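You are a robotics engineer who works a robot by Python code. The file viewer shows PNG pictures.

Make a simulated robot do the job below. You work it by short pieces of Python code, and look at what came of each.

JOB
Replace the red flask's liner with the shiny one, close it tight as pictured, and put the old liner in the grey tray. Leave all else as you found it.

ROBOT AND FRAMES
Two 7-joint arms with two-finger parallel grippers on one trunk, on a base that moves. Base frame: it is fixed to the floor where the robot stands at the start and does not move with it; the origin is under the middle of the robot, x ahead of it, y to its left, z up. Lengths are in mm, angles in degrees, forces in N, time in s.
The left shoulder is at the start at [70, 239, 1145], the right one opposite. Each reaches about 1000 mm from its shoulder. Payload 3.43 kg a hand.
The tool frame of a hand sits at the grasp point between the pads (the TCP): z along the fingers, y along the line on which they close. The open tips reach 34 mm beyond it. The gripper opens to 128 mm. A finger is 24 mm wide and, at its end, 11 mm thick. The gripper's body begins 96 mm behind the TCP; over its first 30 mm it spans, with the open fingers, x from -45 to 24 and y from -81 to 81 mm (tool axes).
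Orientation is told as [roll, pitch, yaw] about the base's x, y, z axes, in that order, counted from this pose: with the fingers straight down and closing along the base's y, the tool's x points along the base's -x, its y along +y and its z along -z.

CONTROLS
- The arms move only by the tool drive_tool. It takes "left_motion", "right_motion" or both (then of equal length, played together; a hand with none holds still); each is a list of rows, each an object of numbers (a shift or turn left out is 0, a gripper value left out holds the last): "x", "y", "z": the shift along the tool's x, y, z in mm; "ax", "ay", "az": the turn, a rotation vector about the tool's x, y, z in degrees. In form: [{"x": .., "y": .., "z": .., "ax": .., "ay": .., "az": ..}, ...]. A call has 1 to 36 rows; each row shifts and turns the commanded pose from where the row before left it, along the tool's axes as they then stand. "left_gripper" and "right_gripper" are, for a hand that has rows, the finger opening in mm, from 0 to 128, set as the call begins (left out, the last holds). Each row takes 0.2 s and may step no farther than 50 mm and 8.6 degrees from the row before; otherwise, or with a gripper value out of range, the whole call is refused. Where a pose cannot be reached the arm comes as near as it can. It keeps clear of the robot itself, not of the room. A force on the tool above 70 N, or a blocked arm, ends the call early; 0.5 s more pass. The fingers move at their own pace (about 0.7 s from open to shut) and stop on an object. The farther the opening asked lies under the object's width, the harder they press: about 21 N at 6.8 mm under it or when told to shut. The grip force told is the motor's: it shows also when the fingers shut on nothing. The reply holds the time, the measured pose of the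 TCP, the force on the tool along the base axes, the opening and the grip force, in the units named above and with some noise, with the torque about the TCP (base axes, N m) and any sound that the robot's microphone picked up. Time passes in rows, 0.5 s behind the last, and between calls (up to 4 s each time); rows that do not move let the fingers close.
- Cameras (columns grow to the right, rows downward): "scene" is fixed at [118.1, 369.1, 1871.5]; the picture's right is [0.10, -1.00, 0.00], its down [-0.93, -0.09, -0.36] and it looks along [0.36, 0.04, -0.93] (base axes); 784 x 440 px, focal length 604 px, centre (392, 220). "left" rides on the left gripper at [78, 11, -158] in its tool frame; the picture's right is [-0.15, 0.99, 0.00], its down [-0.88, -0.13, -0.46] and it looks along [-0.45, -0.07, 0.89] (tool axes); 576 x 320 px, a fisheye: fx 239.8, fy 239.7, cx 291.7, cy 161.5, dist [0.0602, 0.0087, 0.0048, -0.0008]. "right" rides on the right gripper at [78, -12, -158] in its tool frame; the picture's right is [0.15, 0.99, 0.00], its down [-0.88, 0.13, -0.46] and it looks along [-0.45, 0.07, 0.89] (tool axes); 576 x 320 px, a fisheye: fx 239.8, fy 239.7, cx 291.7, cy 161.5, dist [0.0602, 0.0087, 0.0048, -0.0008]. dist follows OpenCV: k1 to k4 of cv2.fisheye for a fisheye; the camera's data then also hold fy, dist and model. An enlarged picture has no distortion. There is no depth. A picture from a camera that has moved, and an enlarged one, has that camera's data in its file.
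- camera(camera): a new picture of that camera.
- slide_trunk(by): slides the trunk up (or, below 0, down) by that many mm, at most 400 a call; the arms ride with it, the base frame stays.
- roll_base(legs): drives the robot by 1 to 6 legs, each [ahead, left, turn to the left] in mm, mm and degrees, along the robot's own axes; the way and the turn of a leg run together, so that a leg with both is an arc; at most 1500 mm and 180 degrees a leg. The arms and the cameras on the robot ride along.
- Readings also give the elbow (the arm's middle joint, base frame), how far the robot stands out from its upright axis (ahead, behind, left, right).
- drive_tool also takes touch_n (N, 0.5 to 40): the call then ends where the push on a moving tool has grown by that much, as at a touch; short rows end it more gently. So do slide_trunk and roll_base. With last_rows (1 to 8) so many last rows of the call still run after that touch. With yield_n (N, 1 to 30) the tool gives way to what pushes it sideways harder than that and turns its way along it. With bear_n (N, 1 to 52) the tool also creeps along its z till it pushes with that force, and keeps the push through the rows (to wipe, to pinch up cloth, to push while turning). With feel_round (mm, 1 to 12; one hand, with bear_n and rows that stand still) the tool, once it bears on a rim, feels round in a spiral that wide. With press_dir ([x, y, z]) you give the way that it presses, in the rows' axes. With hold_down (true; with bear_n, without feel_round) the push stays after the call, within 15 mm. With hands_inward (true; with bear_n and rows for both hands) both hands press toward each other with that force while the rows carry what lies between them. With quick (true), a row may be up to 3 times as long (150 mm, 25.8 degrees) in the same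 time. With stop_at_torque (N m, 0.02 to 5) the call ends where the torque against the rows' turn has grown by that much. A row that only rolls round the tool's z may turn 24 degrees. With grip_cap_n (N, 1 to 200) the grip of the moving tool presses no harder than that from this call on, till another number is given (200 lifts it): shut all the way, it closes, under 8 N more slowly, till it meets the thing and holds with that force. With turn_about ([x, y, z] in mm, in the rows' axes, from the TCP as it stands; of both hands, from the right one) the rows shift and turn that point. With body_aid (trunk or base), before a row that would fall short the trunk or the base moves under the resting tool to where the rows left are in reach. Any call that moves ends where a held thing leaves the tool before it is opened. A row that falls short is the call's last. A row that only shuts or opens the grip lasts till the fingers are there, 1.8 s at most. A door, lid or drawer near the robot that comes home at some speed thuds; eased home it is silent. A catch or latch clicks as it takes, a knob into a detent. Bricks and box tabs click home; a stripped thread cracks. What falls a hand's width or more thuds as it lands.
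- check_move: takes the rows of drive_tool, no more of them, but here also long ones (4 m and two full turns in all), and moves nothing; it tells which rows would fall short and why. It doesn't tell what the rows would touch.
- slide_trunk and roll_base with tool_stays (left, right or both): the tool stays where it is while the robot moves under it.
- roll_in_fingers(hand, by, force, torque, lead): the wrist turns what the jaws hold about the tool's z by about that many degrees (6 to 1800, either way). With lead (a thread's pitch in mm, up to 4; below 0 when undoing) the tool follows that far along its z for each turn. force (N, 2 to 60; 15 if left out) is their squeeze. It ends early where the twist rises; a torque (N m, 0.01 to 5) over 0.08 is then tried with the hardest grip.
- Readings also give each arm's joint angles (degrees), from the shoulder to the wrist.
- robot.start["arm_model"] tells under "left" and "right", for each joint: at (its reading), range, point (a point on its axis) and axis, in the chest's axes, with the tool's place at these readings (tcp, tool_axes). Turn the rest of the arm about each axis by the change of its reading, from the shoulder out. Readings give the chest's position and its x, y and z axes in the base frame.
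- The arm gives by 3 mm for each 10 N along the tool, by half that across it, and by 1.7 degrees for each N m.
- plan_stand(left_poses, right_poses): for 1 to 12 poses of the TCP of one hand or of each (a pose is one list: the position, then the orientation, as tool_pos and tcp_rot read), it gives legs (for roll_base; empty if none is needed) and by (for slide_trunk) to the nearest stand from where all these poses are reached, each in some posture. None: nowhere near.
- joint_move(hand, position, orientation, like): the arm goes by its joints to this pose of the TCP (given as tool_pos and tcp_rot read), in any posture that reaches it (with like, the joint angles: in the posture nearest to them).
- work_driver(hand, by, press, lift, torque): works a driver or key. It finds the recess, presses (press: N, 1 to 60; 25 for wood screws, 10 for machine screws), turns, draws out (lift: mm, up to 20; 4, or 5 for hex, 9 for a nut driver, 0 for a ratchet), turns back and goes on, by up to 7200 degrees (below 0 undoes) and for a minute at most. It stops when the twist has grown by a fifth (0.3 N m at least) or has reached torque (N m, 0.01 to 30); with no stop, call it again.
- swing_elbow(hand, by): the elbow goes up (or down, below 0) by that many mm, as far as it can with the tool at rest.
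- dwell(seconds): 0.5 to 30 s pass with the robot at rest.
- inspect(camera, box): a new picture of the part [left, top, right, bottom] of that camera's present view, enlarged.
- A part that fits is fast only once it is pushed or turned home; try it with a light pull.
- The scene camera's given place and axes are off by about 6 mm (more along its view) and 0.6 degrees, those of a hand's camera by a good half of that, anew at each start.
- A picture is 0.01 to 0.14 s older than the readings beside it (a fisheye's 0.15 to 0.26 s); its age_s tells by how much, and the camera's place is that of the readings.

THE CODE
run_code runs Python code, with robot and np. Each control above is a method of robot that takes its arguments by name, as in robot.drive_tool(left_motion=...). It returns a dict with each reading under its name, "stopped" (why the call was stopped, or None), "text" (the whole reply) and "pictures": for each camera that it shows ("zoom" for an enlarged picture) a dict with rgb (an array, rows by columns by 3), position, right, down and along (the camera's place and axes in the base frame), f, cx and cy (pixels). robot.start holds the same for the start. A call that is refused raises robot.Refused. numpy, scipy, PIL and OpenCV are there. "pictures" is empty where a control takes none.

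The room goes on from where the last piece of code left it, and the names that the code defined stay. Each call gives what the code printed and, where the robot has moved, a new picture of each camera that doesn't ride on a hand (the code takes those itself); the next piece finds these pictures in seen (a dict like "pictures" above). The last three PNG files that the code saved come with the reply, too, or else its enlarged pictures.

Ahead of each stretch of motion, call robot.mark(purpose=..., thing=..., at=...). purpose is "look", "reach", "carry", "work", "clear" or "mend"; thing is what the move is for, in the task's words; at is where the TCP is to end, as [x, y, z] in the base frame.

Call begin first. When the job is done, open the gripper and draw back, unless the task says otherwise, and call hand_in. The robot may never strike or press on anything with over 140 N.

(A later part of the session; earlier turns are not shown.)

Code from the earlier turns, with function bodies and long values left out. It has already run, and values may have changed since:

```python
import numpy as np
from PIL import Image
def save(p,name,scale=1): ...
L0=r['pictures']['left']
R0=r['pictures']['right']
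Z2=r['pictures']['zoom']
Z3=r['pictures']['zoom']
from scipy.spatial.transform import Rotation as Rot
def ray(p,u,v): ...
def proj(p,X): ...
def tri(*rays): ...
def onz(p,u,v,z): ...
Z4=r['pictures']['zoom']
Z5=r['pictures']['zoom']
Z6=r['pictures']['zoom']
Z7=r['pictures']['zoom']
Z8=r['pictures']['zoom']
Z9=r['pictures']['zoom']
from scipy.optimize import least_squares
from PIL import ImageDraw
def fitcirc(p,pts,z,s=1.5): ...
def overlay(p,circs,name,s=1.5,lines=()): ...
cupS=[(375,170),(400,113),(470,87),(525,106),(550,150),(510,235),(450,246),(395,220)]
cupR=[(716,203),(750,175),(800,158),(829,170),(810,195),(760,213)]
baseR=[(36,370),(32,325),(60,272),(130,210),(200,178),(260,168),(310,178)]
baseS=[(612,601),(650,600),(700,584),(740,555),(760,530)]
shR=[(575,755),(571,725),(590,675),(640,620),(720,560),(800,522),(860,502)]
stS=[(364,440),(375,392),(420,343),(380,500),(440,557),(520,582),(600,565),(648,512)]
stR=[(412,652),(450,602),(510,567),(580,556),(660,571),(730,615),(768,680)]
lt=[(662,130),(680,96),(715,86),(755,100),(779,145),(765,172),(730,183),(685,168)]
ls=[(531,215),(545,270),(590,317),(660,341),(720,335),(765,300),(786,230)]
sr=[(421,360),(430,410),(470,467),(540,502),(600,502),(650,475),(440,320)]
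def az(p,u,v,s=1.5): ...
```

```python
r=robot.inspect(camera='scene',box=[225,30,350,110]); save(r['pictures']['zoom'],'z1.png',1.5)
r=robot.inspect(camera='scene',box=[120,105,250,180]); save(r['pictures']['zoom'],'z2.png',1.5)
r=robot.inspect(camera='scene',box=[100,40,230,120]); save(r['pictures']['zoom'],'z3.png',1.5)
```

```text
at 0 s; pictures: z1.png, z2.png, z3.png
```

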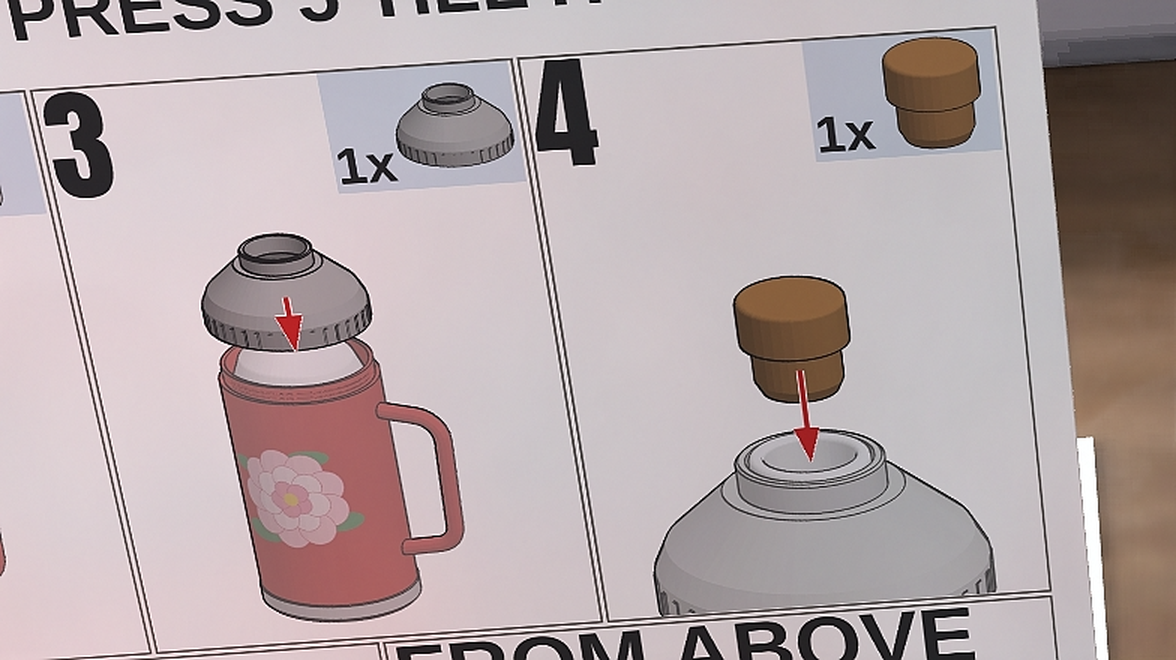

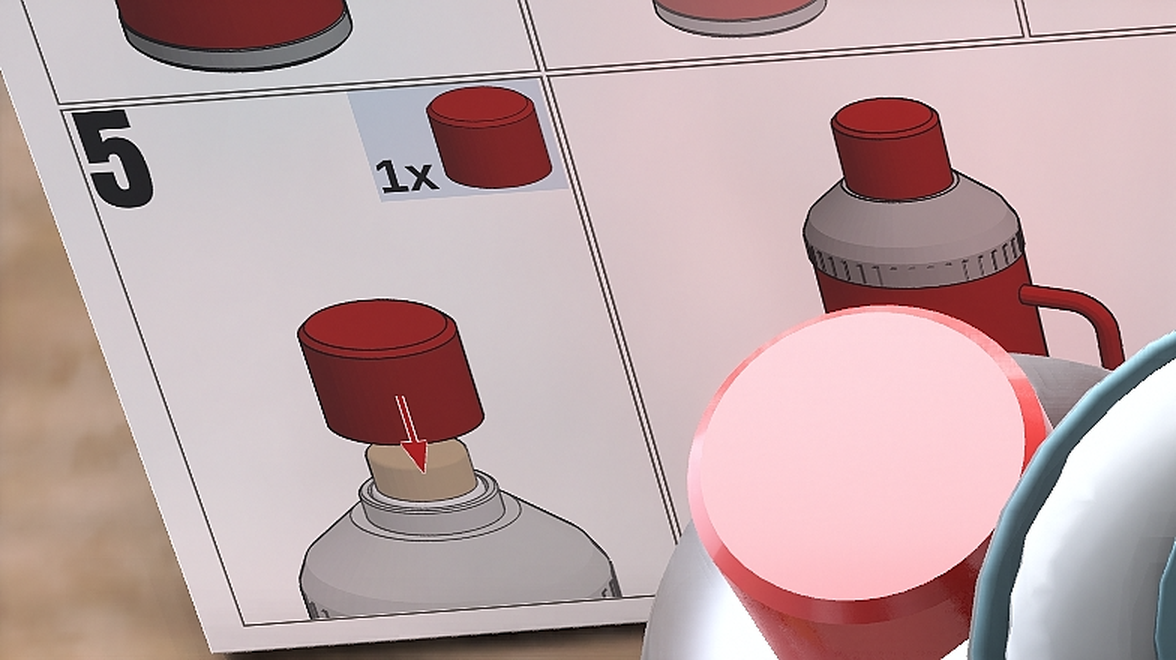

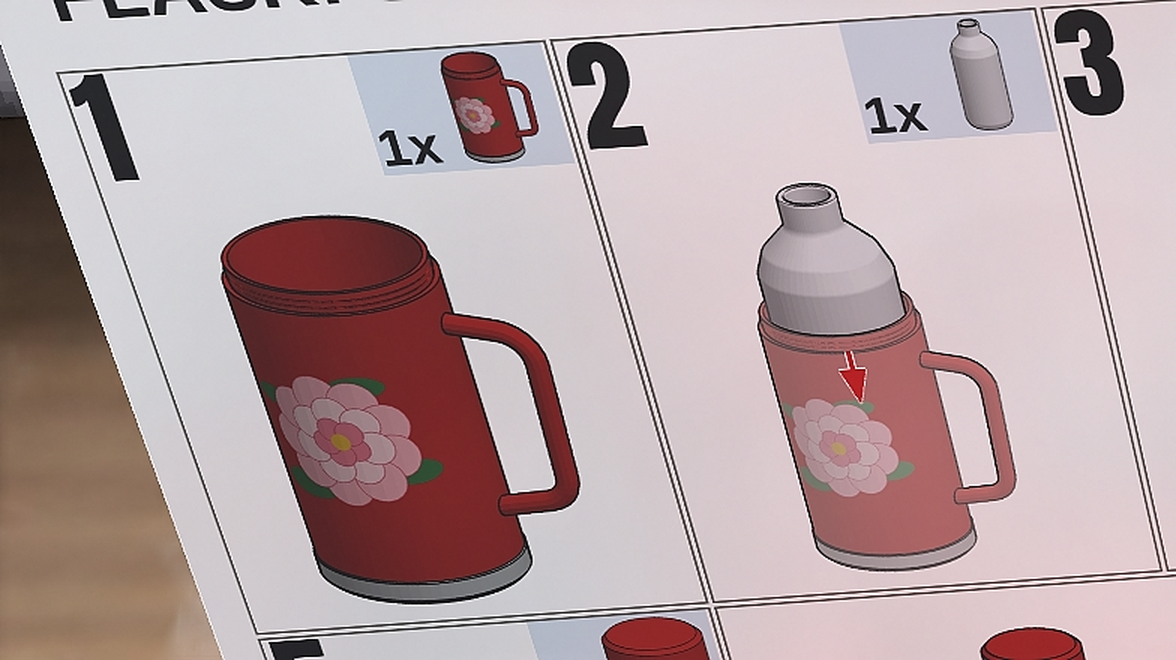

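```python
AM=robot.start['arm_model']
R_DOWN=np.diag([-1.,1,-1])
def RfromRPY(rpy): return Rot.from_euler('xyz',rpy,degrees=True).as_matrix()@R_DOWN
def RPYfromR(R): return Rot.from_matrix(R@R_DOWN.T).as_euler('xyz',degrees=True)
def fk(h,q,pts=False):
    m=AM[h]; R=np.eye(3); t=np.zeros(3); P=[]
    for i in range(7):
        a=np.array(m['axis'][i]);a/=np.linalg.norm(a); p=np.array(m['point'][i])
        P.append(R@p+t)
        Ri=Rot.from_rotvec(a*np.radians(q[i]-m['at'][i])).as_matrix()
        t=t+R@(p-Ri@p); R=R@Ri
    T=np.array(m['tool_axes']).T
    out=(R@np.array(m['tcp'])+t, R@T)
    return out+(np.array(P),) if pts else out
def ik(h,pos,R,q0,w=0.02):
    rg=np.array(AM[h]['range']); mid=rg.mean(1); half=(rg[:,1]-rg[:,0])/2
    def f(q):
        p,Rq=fk(h,q); return np.r_[p-pos,5*np.degrees(Rot.from_matrix(Rq@R.T).as_rotvec()),w*(q-q0),1.5*((q-mid)/half)**5]
    o=least_squares(f,np.clip(q0,rg[:,0]+1,rg[:,1]-1),bounds=(rg[:,0],rg[:,1]))
    return o.x,np.linalg.norm(o.fun[:6])
def Rz(a): return Rot.from_euler('z',a,degrees=True).as_matrix()
def Rside(h,up=True,tilt=0):
    z=Rz(h)@np.array([np.cos(np.radians(tilt)),0,-np.sin(np.radians(tilt))]); x=np.array([0,0,1. if up else -1.]); x=x-z*(x@z); x/=np.linalg.norm(x)
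    return np.stack([x,np.cross(z,x),z],1)
def Rdn(yaw): return Rz(yaw)@R_DOWN
ED=np.array([0.985,0.175,0]); EL=np.array([-0.175,0.985,0])
def TB(dep,lat,z): return dep*ED+lat*EL+np.array([0,0,z])
for u,v in [(865,8),(1000,4),(1035,130)]: print('floor L',onz(L0,u/2,v/2,0))
for u,v in [(1040,75),(1125,88)]: print('floor R',onz(R0,u/2,v/2,0))
def test(dep,lat,hd,dz):
    B=TB(dep,lat,1143.6+dz); Rb=Rz(hd)
    loc=lambda p,R:(Rb.T@(np.array(p)-B),Rb.T@R)
    q=np.array(AM['right']['at'])
    for n,p,yaw in [('cup',(498,668,1070),30),('collar',(498,668,1060),30),('lift',(498,668,1290),30),('trayhi',(785,320,1250),10),('tray',(785,320,1050),10),('liner',(727,20,1040),10),('linerhi',(727,20,1290),10),('set',TB(620,320,860),10),('set2',TB(600,130,820),10)]:
        q,e=ik('right',*loc(p,Rdn(yaw)),q); print(n,q.round(),round(e,1),'elbow',(Rb@fk('right',q,True)[2][3]+B).round())
    for up in (True,False):
      for h in (-20,-35,-50):
        q,e=ik('left',*loc((498,668,925),Rside(h,up)),np.array(AM['left']['at'])); print('L',up,h,q.round(),round(e,1),'elbow',(Rb@fk('left',q,True)[2][3]+B).round())
test(90,400,10,200)
```

```text
floor L [-158.22 1417.74    0.  ]
floor L [-196.89 1863.32    0.  ]
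floor L [ 152.09 2032.82    0.  ]
floor R [-149.64 1412.11    0.  ]
floor R [-274.26 1873.03    0.  ]
cup [  86.   -6.  -92.   85.  -93.   89. -109.] 0.0 elbow [ 528.  331. 1316.]
collar [  88.   -6.  -95.   85.  -92.   85. -109.] 0.0 elbow [ 528.  333. 1326.]
lift [ 111.   -7.  -89.   78.  -69.   93. -115.] 0.0 elbow [ 499.  331. 1498.]
trayhi [ 107.   25. -102.   63.  -74.   94. -143.] 0.0 elbow [ 532.   98. 1456.]
tray [  91.   27. -103.   67.  -84.   79. -141.] 0.0 elbow [ 545.   89. 1347.]
liner [  91.   60. -102.   81.  -88.   79. -159.] 0.0 elbow [ 427. -123. 1340.]
linerhi [ 116.   56. -105.   75.  -78.  101. -162.] 0.0 elbow [ 422. -108. 1455.]
set [  71.   24. -103.   99. -111.   73. -100.] 0.0 elbow [ 526.  105. 1206.]
set2 [  67.   46. -105.  103. -115.   65. -115.] 0.0 elbow [ 463.  -48. 1211.]
L True -20 [ 81. -11. 147. 113. 143. 115. 172.] 153.1 elbow [ 463.  661. 1255.]
L True -35 [ 82.  -9. 147. 109. 131. 115. 172.] 114.0 elbow [ 463.  679. 1257.]
L True -50 [ 81.  -7. 147. 103. 120. 115. 172.] 81.4 elbow [ 461.  695. 1254.]
L False -20 [ 78. -19. 147. 110. 164. 115.  20.] 89.6 elbow [ 454.  600. 1231.]
L False -35 [ 78. -15. 147. 105. 148. 115.  13.] 82.6 elbow [ 457.  634. 1233.]
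L False -50 [ 80.  -8. 147.  98. 126. 115.   4.] 65.9 elbow [ 459.  685. 1241.]
at 0 s; pictures: none, as the robot has not moved
```

```python
rng=np.random.default_rng(0)
def ikall(h,pos,R,n=25):
    rg=np.array(AM[h]['range']); sols=[]
    for i in range(n):
        q,e=ik(h,pos,R,rng.uniform(rg[:,0]*0.8,rg[:,1]*0.8),w=0.002)
        if e<1 and not any(np.abs(q-s).max()<25 for s in sols): sols.append(q)
    return sols
def testL(dep,lat,hd,dz,hs=(-20,-45)):
    B=TB(dep,lat,1143.6+dz); Rb=Rz(hd)
    loc=lambda p,R:(Rb.T@(np.array(p)-B),Rb.T@R)
    for up in (True,False):
      for h in hs:
        for q in ikall('left',*loc((498,668,925),Rside(h,up)),n=10):
            print('L',up,h,q.round(),'elbow',(Rb@fk('left',q,True)[2][3]+B).round())
testL(90,400,10,150)
```

```text
L True -20 [ -17.   13.   -2.  120. -106.   25.  -59.] elbow [-59. 733. 885.]
L True -20 [  0.  47. -44. 120. 107.  22. 106.] elbow [ 15. 954. 988.]
L True -20 [ -6.  42. -34. 120. -67. -14. -83.] elbow [-12. 922. 963.]
L True -20 [ 21.  55. -74. 120. -75. -40. -63.] elbow [  90. 1003. 1048.]
L True -20 [-17.   8.   1. 120.  75. -30. 117.] elbow [-56. 703. 879.]
L True -45 [  45.   60.  -97.  109. -117.  -33.  -11.] elbow [ 146. 1035. 1124.]
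L True -45 [ -8.  21.  -0. 109. -77.  49. -76.] elbow [ -4. 806. 895.]
L True -45 [ -7.  15.   6. 109.  98. -56. 105.] elbow [  3. 765. 881.]
L True -45 [  -2.   44.  -26.  109.  -42.   23. -101.] elbow [ 14. 941. 975.]
L False -20 [ -13.   31.  -20.  120. -164.    5. -172.] elbow [-44. 856. 926.]
L False -20 [-16.  19.  -7. 120.  71. -18. -53.] elbow [-60. 773. 895.]
L False -20 [ -7.  41. -32. 120. -65. -12.  94.] elbow [-16. 915. 958.]
L False -20 [-12.  33. -22. 120.  -9.  -5.  34.] elbow [-41. 867. 930.]
L False -20 [ -17.    8.    2.  120. -105.   30.  117.] elbow [-56. 702. 879.]
L False -45 [  60.   58. -117.  109. -108.  -42.  163.] elbow [ 188. 1035. 1157.]
L False -45 [ -8.  17.   4. 109.  99. -54. -75.] elbow [  0. 777. 885.]
L False -45 [ 19.  58. -62. 109.  32.  21.  13.] elbow [  81. 1015. 1064.]
L False -45 [  17.   57.  -58.  109. -152.  -20. -163.] elbow [  75. 1011. 1057.]
L False -45 [ -6.  35. -14. 109. -62.  33.  94.] elbow [ -2. 890. 938.]
at 0 s; pictures: none, as the robot has not moved
```

```python
ST={}
def upd(r,show=True):
    for k,v in r.items():
        if k not in('pictures','text'): ST[k]=v
    if show: print(r['text'])
    return r
upd(robot.start,False)
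robot.mark(purpose='reach',thing='red flask',at=[385,490,1277])
upd(robot.slide_trunk(by=170),False)
upd(robot.roll_base(legs=[[50,395,10]]))
R1=robot.camera(camera='right')['pictures']['right']; save(R1,'r.png',2)
L1=robot.camera(camera='left')['pictures']['left']; save(L1,'l.png',2)
```

```text
time_s: 6.0
left_tool_pos: [-28.2, 1089.6, 1180.3]
left_tcp_rot: [-0.1, 0.1, 10.2]
left_ft_force: [-0.8, -0.1, 0.2]
left_ft_torque: [0.02, 0.01, 0.0]
left_gripper_width: 127.9
left_grasp_force: 0.0
left_joint angles: [106.6, 37.8, 73.7, 117.2, 75.7, 89.3, 23.3]
left_elbow: [291.8, 979.5, 1413.4]
right_tool_pos: [359.9, 504.1, 1276.6]
right_tcp_rot: [-0.1, 0.2, 10.2]
right_ft_force: [0.5, -0.3, 0.6]
right_ft_torque: [0.02, 0.0, -0.03]
right_gripper_width: 128.1
right_grasp_force: 0.0
right_joint angles: [96.4, 3.1, -60.8, 119.7, -68.6, 111.7, -57.6]
right_elbow: [544.2, 253.1, 1378.1]
trunk travel left (down, up): [-795.0, 145.0]
robot x, y, heading: [11.3, 398.5, 10.2]
stands out: [576.0, 299.0, 772.0, 317.0]
chest position: [17.9, 398.9, 1314.2]
chest axes: [[0.9841, 0.1776, -0.0031], [-0.1776, 0.9841, -0.0018], [0.0028, 0.0023, 1.0]]
at 6 s; pictures: scene, r.png, l.png
```

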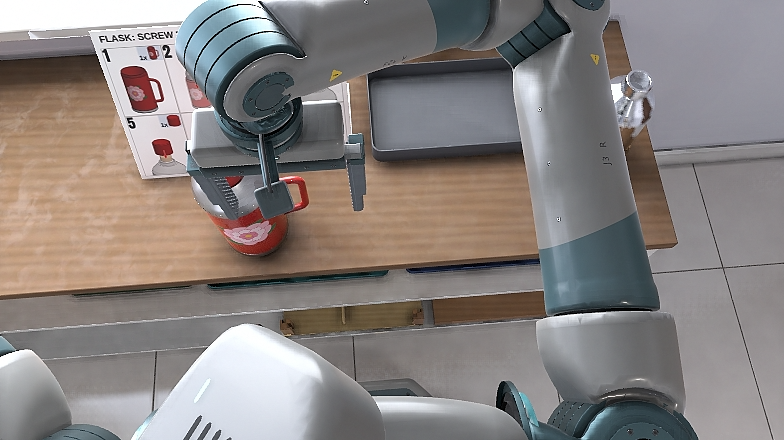

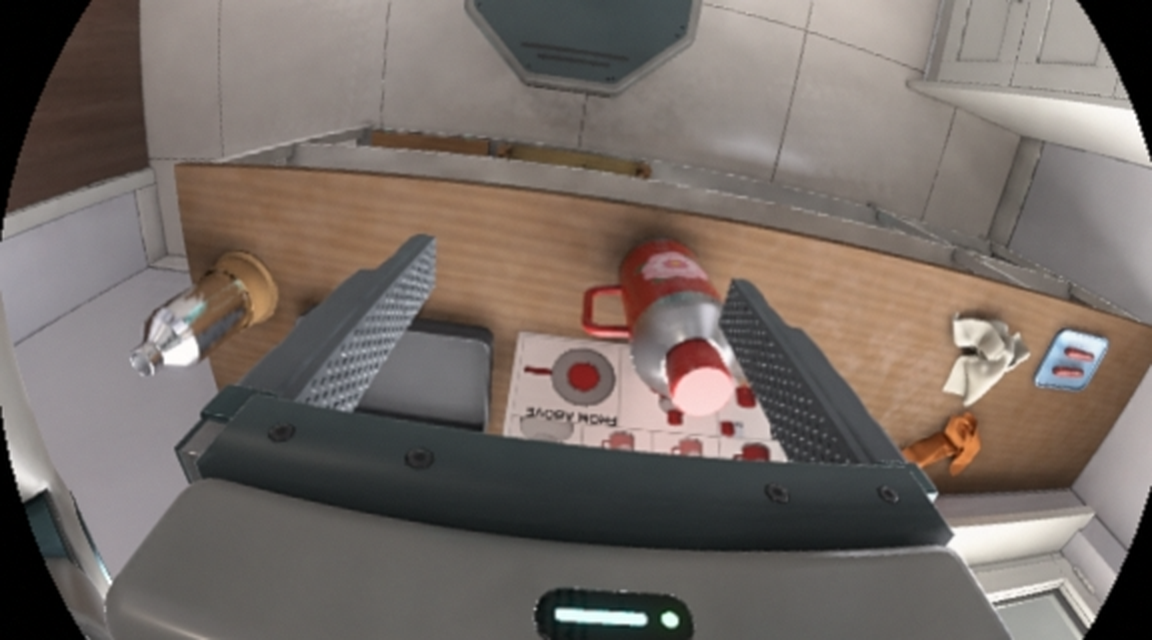

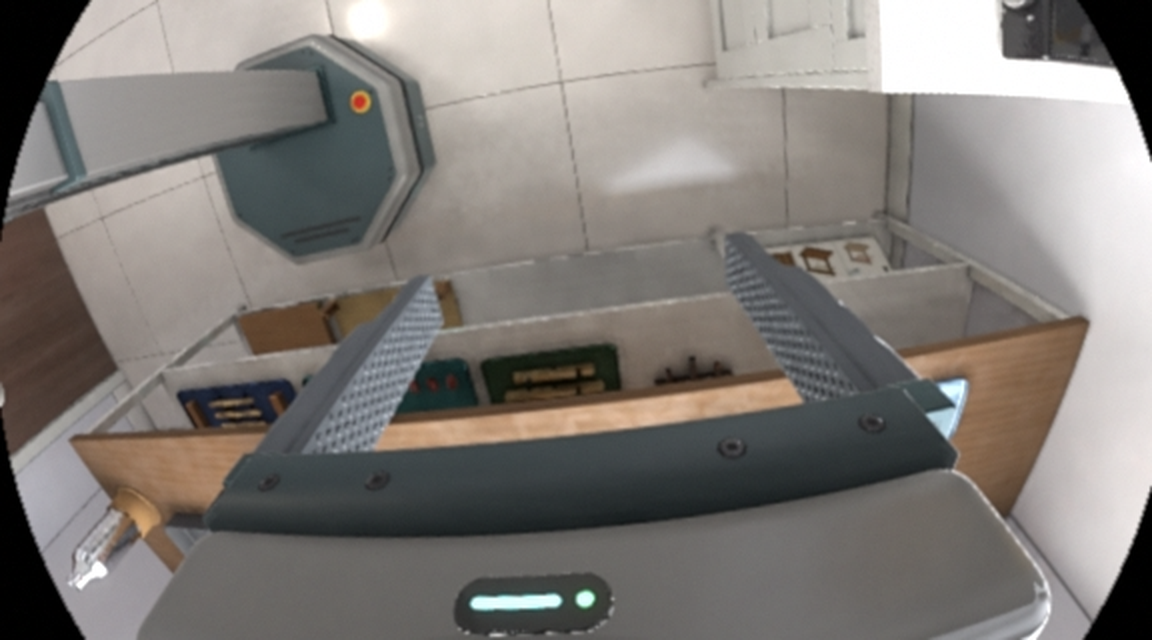

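```python
def zoom(cam,box,name,s=1.5):
    p=robot.inspect(camera=cam,box=[int(b) for b in box])['pictures']['zoom']; save(p,name,s); return p
A1=zoom('right',[283,115,378,212],'z1.png')
A2=zoom('right',[60,118,145,195],'z2.png')
A3=zoom('scene',[170,160,330,265],'z3.png')
```

```text
at 6 s; pictures: z1.png, z2.png, z3.png
```

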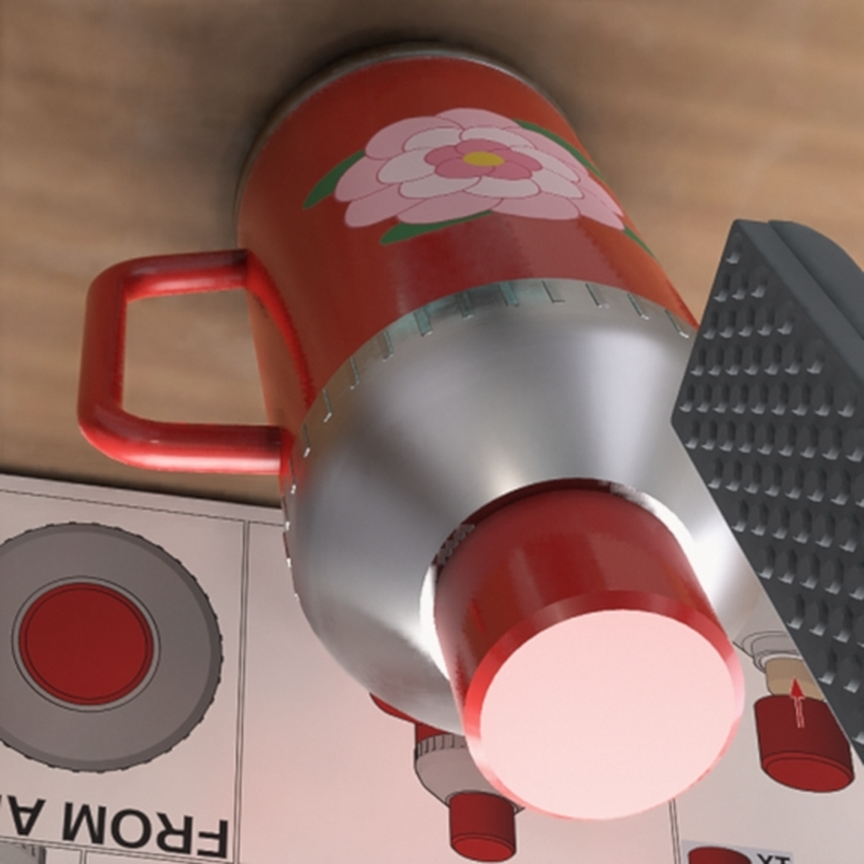

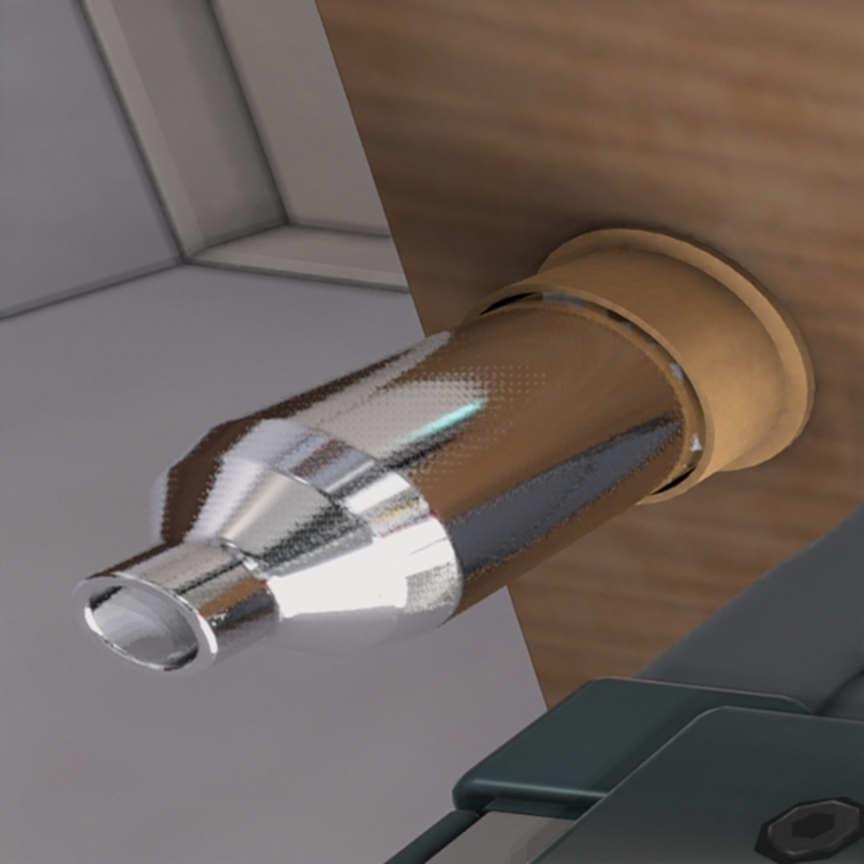

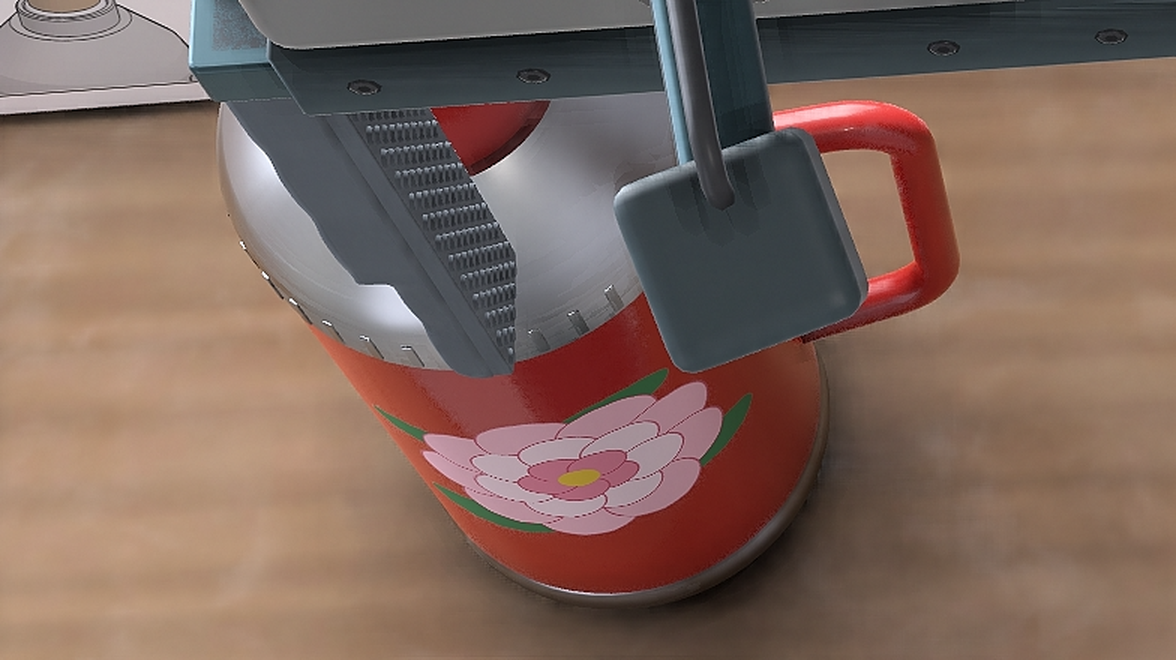

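```python
def rr(p,u,v,s=1.5): return ray(p,u/s,v/s)
print('flower',tri(rr(A1,483,159),rr(Z4,551,320)),tri(rr(A1,483,159),rr(A3,579,478)),tri(rr(A1,483,159),rr(Z4,551,320),rr(A3,579,478)))
cupA=[(480,715),(515,645),(570,615),(620,609),(700,645),(733,710),(700,782),(610,819),(520,787)]
for z in (1065,1070,1075,1080): print('cup',z,fitcirc(A1,cupA,z))
print('cuptop',tri(rr(A1,607,713),rr(Z5,778,188)),tri(rr(A1,607,713),rr(Z3,462,160)))
shA=[(697,325),(640,293),(540,277),(450,293),(380,330),(325,385),(295,445)]
for z in (970,975,980,985): print('sh',z,fitcirc(A1,shA,z))
bA=[(236,200),(255,135),(310,78),(380,45),(440,41),(500,58),(550,97)]
for z in (770,775,780,785): print('base',z,fitcirc(A1,bA,z))
cbA=[(436,600),(445,565),(480,520),(530,495),(580,487),(630,500),(670,530)]
for z in (1020,1025,1030): print('cupbottom',z,fitcirc(A1,cbA,z))
print('liner top',tri(rr(A2,146,624),rr(Z2,721,135)))
print('handle top root',tri(rr(A1,283,450),rr(Z4,510,612)))
print('handle bot root',tri(rr(A1,247,270),rr(Z4,148,380)))
print('handle bot corner',tri(rr(A1,112,285),rr(Z4,58,408)))
print('sheet corner',tri(ray(R1,519/2,332/2),rr(Z6,135,585)))
```

```text
flower (array([436.42, 648.07, 892.92]), [0.4, 0.4]) (array([408.48, 617.81, 995.17]), [1.6, 1.6]) (array([438.43, 647.95, 893.75]), [2.6, 1.8, 4.3])
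cup 1065 (array([498.81, 673.01,  27.87]), np.float64(1.9939509641162552))
cup 1070 (array([495.94, 670.4 ,  27.49]), np.float64(1.9670347784633364))
cup 1075 (array([493.06, 667.78,  27.11]), np.float64(1.9401185930434117))
cup 1080 (array([490.19, 665.17,  26.74]), np.float64(1.9132024073214708))
cuptop (array([ 492.19,  667.7 , 1074.64]), [0.2, 0.2]) (array([ 505.16,  674.21, 1059.08]), [4.0, 4.0])
sh 970 (array([496.63, 671.73,  62.36]), np.float64(0.2866845086101506))
sh 975 (array([494.36, 669.66,  61.69]), np.float64(0.28360452906064637))
sh 980 (array([492.1 , 667.6 ,  61.02]), np.float64(0.28052454933401805))
sh 985 (array([489.84, 665.53,  60.35]), np.float64(0.27744456950870244))
base 770 (array([495.64, 669.58,  60.84]), np.float64(0.502906157901343))
base 775 (array([494.06, 668.15,  60.38]), np.float64(0.4991271816188103))
base 780 (array([492.48, 666.72,  59.92]), np.float64(0.49534820537002844))
base 785 (array([490.91, 665.29,  59.47]), np.float64(0.49156922914713164))
cupbottom 1020 (array([496.56, 671.26,  29.97]), np.float64(0.20003732223950976))
cupbottom 1025 (array([494.02, 668.95,  29.61]), np.float64(0.19762955477781574))
cupbottom 1030 (array([491.49, 666.64,  29.25]), np.float64(0.19522178731278927))
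liner top (array([ 721.34,   21.31, 1035.8 ]), [1.4, 1.4])
handle top root (array([510.41, 611.03, 956.68]), [0.1, 0.1])
handle bot root (array([511.22, 610.46, 832.65]), [0.2, 0.2])
handle bot corner (array([524.39, 569.68, 843.42]), [1.5, 1.5])
sheet corner (array([651.52, 497.21, 779.59]), [1.6, 1.6])
at 6 s; pictures: none, as the robot has not moved
```

```python
FX=np.array([492.5,667.6])
def chest():
    return np.array(ST['chest position']),np.array(ST['chest axes']).T
def loc(p,R):
    c,C=chest(); return C.T@(np.array(p,float)-c),C.T@R
def glob(p): 
    c,C=chest(); return C@p+c
def pose(h): return np.array(ST[h+'_tool_pos'],float),RfromRPY(ST[h+'_tcp_rot'])
def qnow(h): return np.array(ST[h+'_joint angles'],float)
print(glob(fk('left',qnow('left'))[0]),pose('left')[0]); print(glob(fk('right',qnow('right'))[0]),pose('right')[0])
RL=Rside(-40); PG=np.r_[FX,930]; PP=PG-RL[:,2]*170
print(PP,RPYfromR(RL))
sols=ikall('left',*loc(PP,RL),n=25)
q0=qnow('left')
for q in sols:
    path=np.array([glob(fk('left',q0+(q-q0)*t)[0]) for t in np.linspace(0,1,11)])
    p0=path[0];p1=path[-1];d=(p1-p0)/np.linalg.norm(p1-p0)
    dev=np.linalg.norm(np.cross(path-p0,d),axis=1).max()
    print(q.round(),'dq',np.abs(q-q0).max().round(),'dev',dev.round(),'minz',path[:,2].min().round(),'elbow',glob(fk('left',q,True)[2][3]).round(),'mid',path[5].round())
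def rel(h,p,R,frm=None):
    p0,R0_=frm if frm is not None else pose(h)
    d=R0_.T@(np.array(p)-p0); a=np.degrees(Rot.from_matrix(R0_.T@R).as_rotvec())
    return dict(x=float(d[0]),y=float(d[1]),z=float(d[2]),ax=float(a[0]),ay=float(a[1]),az=float(a[2]))
print(rel('left',PP,RL))
print(robot.check_move(left_motion=[rel('left',PP,RL)])['text'])
```

```text
[ -32.   1087.05 1182.31] [ -28.2 1089.6 1180.3]
[ 356.8   500.7  1278.03] [ 359.9  504.1 1276.6]
solution.py:74: UserWarning: Gimbal lock detected. Setting third angle to zero since it is not possible to uniquely determine all angles.
[362.27 776.87 930.  ] [-140.   90.    0.]
[-25.  23.  21. 110. -62.  61. -88.] dq 138.0 dev 383.0 minz 930.0 elbow [-128.  794.  949.] mid [ 109.  926. 1479.]
[  33.   77.  -98.  110. -129.  -51.   -6.] dq 204.0 dev 721.0 minz 930.0 elbow [  33. 1059. 1205.] mid [ 402.  775. 1720.]
[  50.   76. -119.  110.   56.   55.  170.] dq 192.0 dev 633.0 minz 930.0 elbow [  60. 1062. 1216.] mid [ 170.  870. 1723.]
[-21.  15.  29. 110. 111. -71.  97.] dq 160.0 dev 468.0 minz 930.0 elbow [-102.  745.  923.] mid [ 187. 1200. 1535.]
[ 168.  108.  137.  110. -148.  -40.   10.] dq 223.0 dev 386.0 minz 752.0 elbow [ -38. 1038. 1163.] mid [-250.  908.  932.]
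{'x': -329.3585984551631, 'y': -376.4939446677065, 'z': 250.3830283654985, 'ax': 97.39594851782124, 'ay': 45.47778220173954, 'az': -97.3056305581515}
left hand would fall short: row 1 (row 1: joint 3, 6 at its end (1 is at the shoulder); short by 76.0 mm and 20.0 degrees; another posture of the arm reaches the last pose; with body_aid the robot looks for a place from which the rows are in reach)
at 6 s; pictures: scene
```

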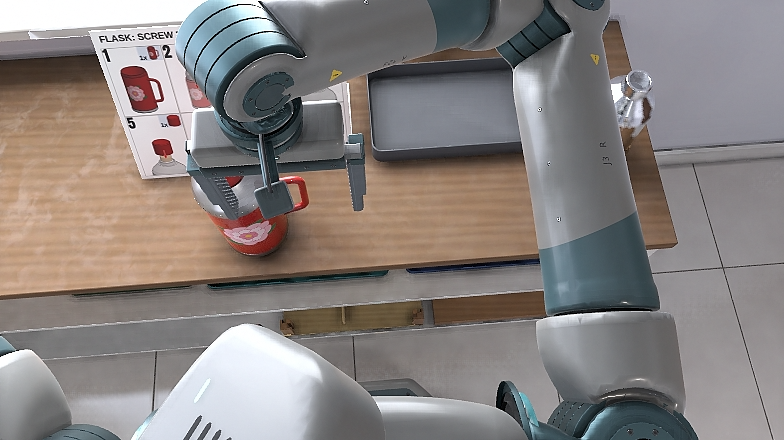

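```python
import time
def fkv(h,Q):
    m=AM[h]; n=len(Q); R=np.tile(np.eye(3),(n,1,1)); t=np.zeros((n,3)); P=[]
    for i in range(7):
        a=np.array(m['axis'][i]);a=a/np.linalg.norm(a); p=np.array(m['point'][i])
        P.append(R@p+t)
        Ri=Rot.from_rotvec(np.radians(Q[:,i]-m['at'][i])[:,None]*a).as_matrix()
        t=t+np.einsum('nij,nj->ni',R,p-Ri@p); R=R@Ri
    return R@np.array(m['tcp'])+t,R@np.array(m['tool_axes']).T,np.stack(P,1)
def optpath(h,q0,q1,N=14,wq=2.0,wr=3.0):
    rg=np.array(AM[h]['range']); mid=rg.mean(1); half=(rg[:,1]-rg[:,0])/2
    Q=q0+(q1-q0)*np.linspace(0,1,N+1)[:,None]
    def f(x):
        Q=np.vstack([q0,x.reshape(-1,7),q1]); p,R,P=fkv(h,Q)
        dr=np.degrees(Rot.from_matrix(R[1:]@R[:-1].transpose(0,2,1)).as_rotvec())
        return np.r_[np.diff(p,axis=0).ravel(),wr*dr.ravel(),wq*np.diff(Q,axis=0).ravel(),60*(((Q-mid)/half)**9).ravel(),2*np.diff(p,2,axis=0).ravel()]
    o=least_squares(f,Q[1:-1].ravel(),max_nfev=40)
    return np.vstack([q0,o.x.reshape(-1,7),q1]),o.cost
PP=PG-RL[:,2]*190
paths=[]
for qg in ([-15,30,10,110,-62,55,-88],[-15,30,10,110,118,-55,92]):
    q1,e=ik('left',*loc(PP,RL),np.array(qg,float)); t=time.time()
    Q,c=optpath('left',q0,q1); paths.append(Q); print('cost',c,time.time()-t)
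    p,R,P=fkv('left',Q)
    for i in range(len(Q)): print(Q[i].round(),glob(p[i]).round(),(chest()[1]@R[i][:,2]).round(2),glob(P[i,3]).round())
```

```text
cost 45926.976831727996 0.5886955261230469
[107.  38.  74. 117.  76.  89.  23.] [ -32. 1087. 1182.] [ 0.  0. -1.] [ 289.  980. 1415.]
[ 95.  32.  74. 115.  64.  92.  24.] [ -16. 1055. 1193.] [-0.23 -0.22 -0.95] [ 334.  956. 1353.]
[ 83.  27.  75. 112.  53.  95.  23.] [  -0. 1024. 1204.] [-0.46 -0.4  -0.79] [ 364.  926. 1280.]
[ 71.  21.  75. 111.  43.  98.  19.] [  18.  994. 1213.] [-0.65 -0.54 -0.54] [ 373.  890. 1199.]
[ 59.  16.  75. 109.  33. 101.  13.] [  39.  966. 1219.] [-0.75 -0.62 -0.22] [ 359.  851. 1113.]
[ 45.  11.  73. 108.  23. 104.   5.] [  63.  940. 1222.] [-0.74 -0.66  0.12] [ 317.  809. 1029.]
[ 31.   8.  69. 108.  13. 106.  -7.] [  90.  917. 1218.] [-0.61 -0.66  0.44] [245. 772. 959.]
[ 16.   7.  64. 107.   4. 107. -21.] [ 121.  895. 1207.] [-0.38 -0.66  0.65] [153. 748. 913.]
[  3.   9.  58. 107.  -6. 106. -36.] [ 154.  876. 1186.] [-0.11 -0.67  0.73] [ 60. 740. 896.]
[ -8.  12.  52. 107. -16. 103. -51.] [ 187.  859. 1156.] [ 0.13 -0.7   0.7 ] [-16. 746. 901.]
[-16.  15.  46. 107. -25.  99. -63.] [ 221.  843. 1119.] [ 0.33 -0.73  0.6 ] [-69. 759. 916.]
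[-21.  18.  41. 107. -34.  92. -73.] [ 254.  829. 1076.] [ 0.48 -0.74  0.46] [-104.  773.  932.]
[-25.  21.  35. 108. -42.  83. -81.] [ 285.  815. 1029.] [ 0.6  -0.74  0.31] [-128.  787.  947.]
[-27.  24.  28. 109. -49.  72. -87.] [316. 802. 980.] [ 0.69 -0.7   0.15] [-141.  801.  959.]
[-28.  26.  21. 109. -57.  59. -92.] [347. 790. 930.] [ 0.77 -0.64  0.  ] [-145.  814.  967.]
cost 47723.74004070883 0.44773030281066895
[107.  38.  74. 117.  76.  89.  23.] [ -32. 1087. 1182.] [ 0.  0. -1.] [ 289.  980. 1415.]
[ 90.  27.  77. 124.  85.  87.  26.] [  11. 1092. 1162.] [-0.22  0.12 -0.97] [ 363.  928. 1321.]
[ 74.  15.  75. 128.  94.  86.  32.] [  52. 1095. 1142.] [-0.4   0.27 -0.88] [ 400.  855. 1209.]
[ 58.   5.  70. 131. 101.  83.  40.] [  92. 1095. 1120.] [-0.51  0.45 -0.73] [ 389.  774. 1098.]
[ 42.  -4.  62. 133. 108.  79.  49.] [ 130. 1092. 1099.] [-0.54  0.64 -0.55] [ 333.  698. 1004.]
[ 25.  -9.  53. 134. 113.  72.  58.] [ 165. 1084. 1077.] [-0.45  0.82 -0.35] [243. 637. 936.]
[  8. -12.  44. 134. 117.  61.  67.] [ 196. 1069. 1057.] [-0.25  0.95 -0.16] [137. 596. 898.]
[ -6. -12.  38. 134. 120.  47.  75.] [ 225. 1049. 1038.] [ 0.02  1.   -0.01] [ 32. 574. 891.]
[-18. -10.  34. 133. 122.  31.  80.] [ 250. 1021. 1020.] [0.32 0.94 0.09] [-54. 569. 902.]
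[-27.  -7.  33. 130. 123.  14.  84.] [ 272.  989. 1003.] [0.59 0.79 0.14] [-118.  580.  921.]
[-32.  -3.  33. 127. 124.  -3.  86.] [292. 953. 987.] [0.81 0.57 0.15] [-161.  605.  938.]
[-35.   3.  32. 123. 124. -19.  88.] [308. 913. 972.] [0.95 0.28 0.14] [-186.  644.  950.]
[-35.  10.  31. 119. 124. -34.  89.] [323. 873. 958.] [ 0.99 -0.04  0.11] [-191.  693.  957.]
[-33.  17.  28. 114. 123. -48.  89.] [335. 831. 944.] [ 0.93 -0.36  0.06] [-177.  748.  959.]
[-27.  24.  23. 109. 121. -62.  90.] [347. 790. 930.] [ 0.77 -0.64  0.  ] [-141.  802.  959.]
at 6 s; pictures: none, as the robot has not moved
```

```python
def rows_from(h,poses,frm=None):
    cur=frm if frm is not None else pose(h); rows=[]
    for p,R in poses:
        rows.append(rel(h,p,R,cur)); cur=(np.array(p,float),R)
    return rows
for Q in paths:
    p,R,P=fkv('left',Q); C=chest()[1]
    off=pose('left')[0]-glob(p[0])
    ps=[(glob(p[i])+off*(1-i/14),C@R[i]) for i in range(1,15)]+[(PG,RL)]
    rows=rows_from('left',ps)
    print(sum(np.linalg.norm([r['ax'],r['ay'],r['az']]) for r in rows))
    print(robot.check_move(left_motion=rows)['text'])
```

```text
225.39860588371778
every row is in reach
247.4593598728189
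left hand would fall short: row 11, 12, 13, 14, 15 (row 11: the arm would meet the robot's body; short by 14.0 mm and 5.0 degrees; another posture of the arm reaches the last pose; with body_aid the robot looks for a place from which the rows are in reach)
at 6 s; pictures: scene
```

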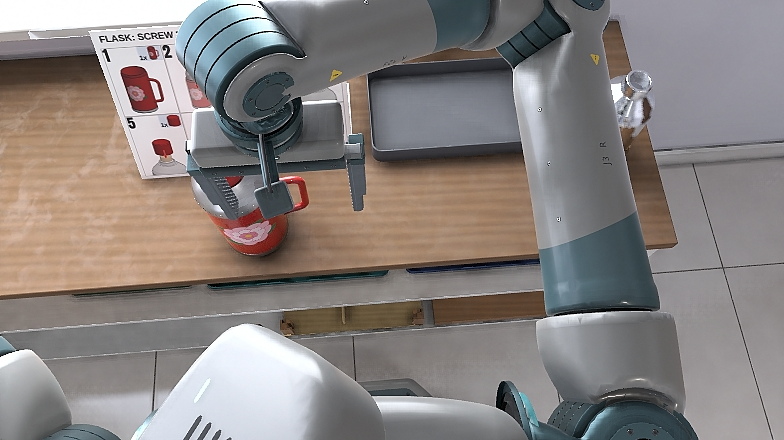

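```python
from scipy.spatial.transform import Slerp
from scipy.interpolate import PchipInterpolator
def sample(way,n=None,vmax=40,wmax=7.5,ease=True,smooth=True):
    """way: list of (p,R) incl. start -> list of poses, eased, within row limits"""
    P=np.array([w[0] for w in way],float); Rs=Rot.from_matrix(np.array([w[1] for w in way]))
    dl=np.linalg.norm(np.diff(P,axis=0),axis=1); da=np.degrees((Rs[1:]*Rs[:-1].inv()).magnitude())
    seg=np.maximum(np.maximum(dl/vmax,da/wmax),1e-6); s=np.r_[0,np.cumsum(seg)]
    pi=PchipInterpolator(s,P) if (smooth and len(way)>2) else (lambda x:np.stack([np.interp(x,s,P[:,k]) for k in range(3)],-1))
    sl=Slerp(s,Rs)
    if n is None: n=int(np.ceil(s[-1]+(1.3 if ease else 0)))
    n=max(n,1); w=np.ones(n)
    if ease and n>=4: w[0]=0.55; w[-1]=0.35; w[-2]=0.8
    x=np.minimum(np.cumsum(w)/w.sum()*s[-1],s[-1])
    return [(pi(t),sl(t).as_matrix()) for t in x]
def mkrows(h,way,frm=None,**k):
    st=frm if frm is not None else pose(h)
    return rows_from(h,sample([st]+list(way),**k),st)
def lim(rows): return len(rows),round(max(np.linalg.norm([r['x'],r['y'],r['z']]) for r in rows),1),round(max(np.linalg.norm([r['ax'],r['ay'],r['az']]) for r in rows),1)
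def brief(r,hs=('left','right')):
    upd(r,False)
    for h in hs:
        print(h,r[h+'_tool_pos'],r[h+'_tcp_rot'],'F',r[h+'_ft_force'],'T',r[h+'_ft_torque'],'w',r[h+'_gripper_width'],'g',r[h+'_grasp_force'],'q',np.round(r[h+'_joint angles']).astype(int).tolist())
    std=('time_s','left_','right_','trunk travel','robot x','stands out','chest')
    ex=[l for l in r['text'].split('\n') if not l.startswith(std)]
    print('t',r['time_s'],'stopped:',r['stopped'],ex)
    return r
import warnings; warnings.filterwarnings('ignore')
PG=np.r_[FX,945]; PP=PG-RL[:,2]*190
q1,e=ik('left',*loc(PP,RL),paths[0][-1]); Q,c=optpath('left',qnow('left'),q1)
p,R,P=fkv('left',Q); C=chest()[1]; off=pose('left')[0]-glob(p[0])
way=[(glob(p[i])+off*(1-i/14),C@R[i]) for i in range(1,14)]+[(PP,RL),(PG-RL[:,2]*125,RL)]
rl=mkrows('left',way,wmax=7.8,vmax=40)
YAW=-40
rrw=mkrows('right',[(np.array([470,640,1215]),Rdn(-30)),(np.r_[FX,1135],Rdn(YAW))],n=len(rl))
print(lim(rl),lim(rrw))
ck=robot.check_move(left_motion=rl,right_motion=rrw)['text']; print(ck)
if 'every row' in ck:
    robot.mark(purpose='reach',thing='red flask body and cup',at=(PG-RL[:,2]*125).round().tolist())
    brief(robot.drive_tool(left_motion=rl,right_motion=rrw,left_gripper=128,right_gripper=90))
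    print(ST['left_elbow'],ST['right_elbow'])
    L2=robot.camera(camera='left')['pictures']['left']; save(L2,'l.png',2)
    R2=robot.camera(camera='right')['pictures']['right']; save(R2,'r.png',2)
```

```text
(32, np.float64(45.2), np.float64(7.7)) (32, np.float64(11.3), np.float64(1.8))
every row is in reach
left [394.5, 747.7, 944.3] [166.7, 89.7, -53.1] F [-0.3, 0.8, -0.4] T [0.0, 0.0, -0.02] w 127.9 g 0.1 q [-10, 0, 39, 113, -84, 87, -75]
right [492.1, 667.1, 1135.1] [0.0, 0.0, -39.6] F [0.1, 0.0, -0.5] T [0.0, 0.0, -0.02] w 89.9 g 0.1 q [98, -7, -91, 84, -82, 89, -39]
t 13.9 stopped: None ["left joints allow a turn about the tool's z of: [90.0, -250.0]", "right joints allow a turn about the tool's z of: [230.0, -130.0]"]
[-14.1, 651.2, 886.7] [523.8, 328.8, 1375.3]
at 14 s; pictures: scene, l.png, r.png
```

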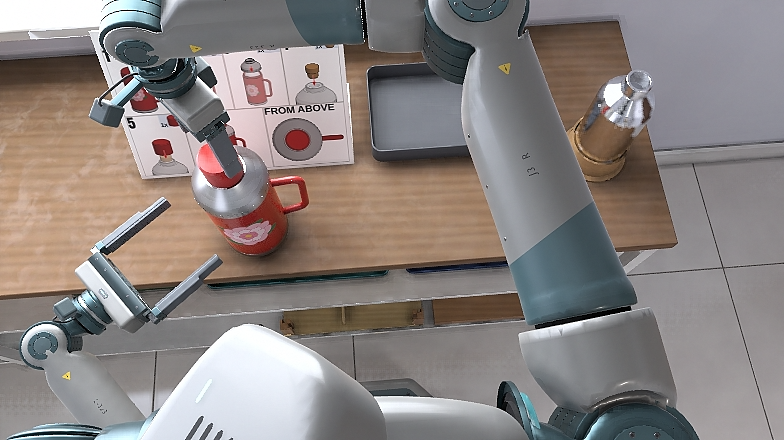

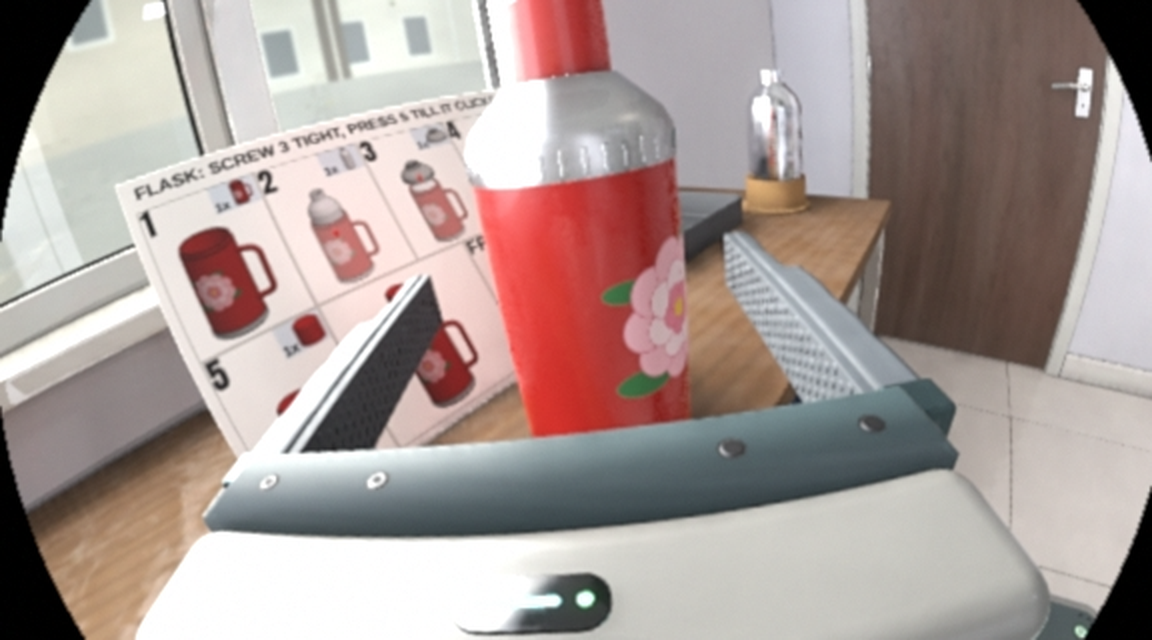

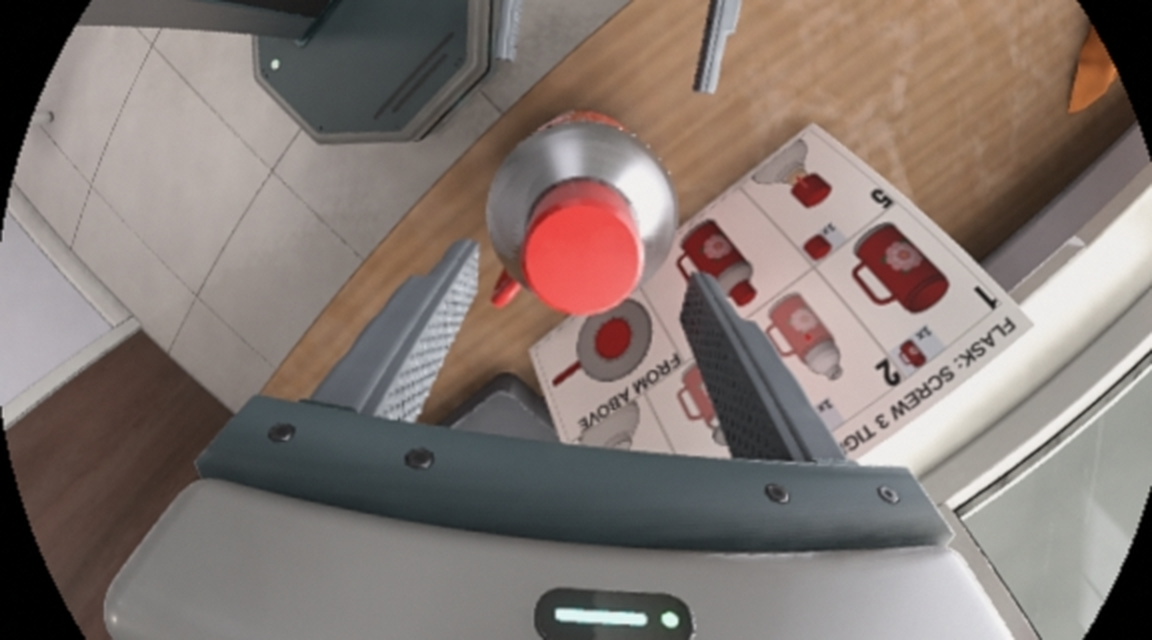

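```python
B1=zoom('left',[225,0,355,130],'z1.png')
B2=zoom('left',[190,100,400,230],'z2.png')
B3=zoom('right',[220,45,365,175],'z3.png')
for p in (B1,B2,B3): print({k:(v if k!='rgb' else v.shape) for k,v in p.items()})
def tips(h,p,w=None,s=1.5):
    P,R=pose(h); w=w or ST[h+'_gripper_width']
    return [(proj(p,P+R@np.array([x,y*w/2,34]))[0]*s).round(1).tolist() for y in (-1,1) for x in (12,-12)]
print(tips('left',B2)); print(tips('right',B3))
```

```text
{'position': array([ 264.7,  841.7, 1020. ]), 'right': array([-0.63, -0.76, -0.15]), 'down': array([-0.26,  0.39, -0.88]), 'along': array([ 0.73, -0.52, -0.45]), 'f': 878.4, 'cx': 295.4, 'cy': 691.8, 'age_s': 0.167, 'rgb': (576, 576, 3)}
{'position': array([ 264.7,  841.7, 1020. ]), 'right': array([-0.63, -0.76, -0.15]), 'down': array([-0.26,  0.39, -0.88]), 'along': array([ 0.73, -0.52, -0.45]), 'f': 608.5, 'cx': 277.7, 'cy': 277.8, 'age_s': 0.167, 'rgb': (576, 576, 3)}
{'position': array([ 425.4,  708.2, 1293.8]), 'right': array([ 0.52,  0.86, -0.  ]), 'down': array([ 0.76, -0.46,  0.46]), 'along': array([ 0.39, -0.24, -0.89]), 'f': 867.9, 'cx': 284.6, 'cy': 494.4, 'age_s': 0.208, 'rgb': (576, 576, 3)}
[[131.5, 321.1], [160.4, 414.7], [703.1, 240.2], [703.6, 341.9]]
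[[144.1, 516.0], [136.8, 658.9], [717.6, 597.7], [681.7, 732.6]]
at 14 s; pictures: z1.png, z2.png, z3.png
```

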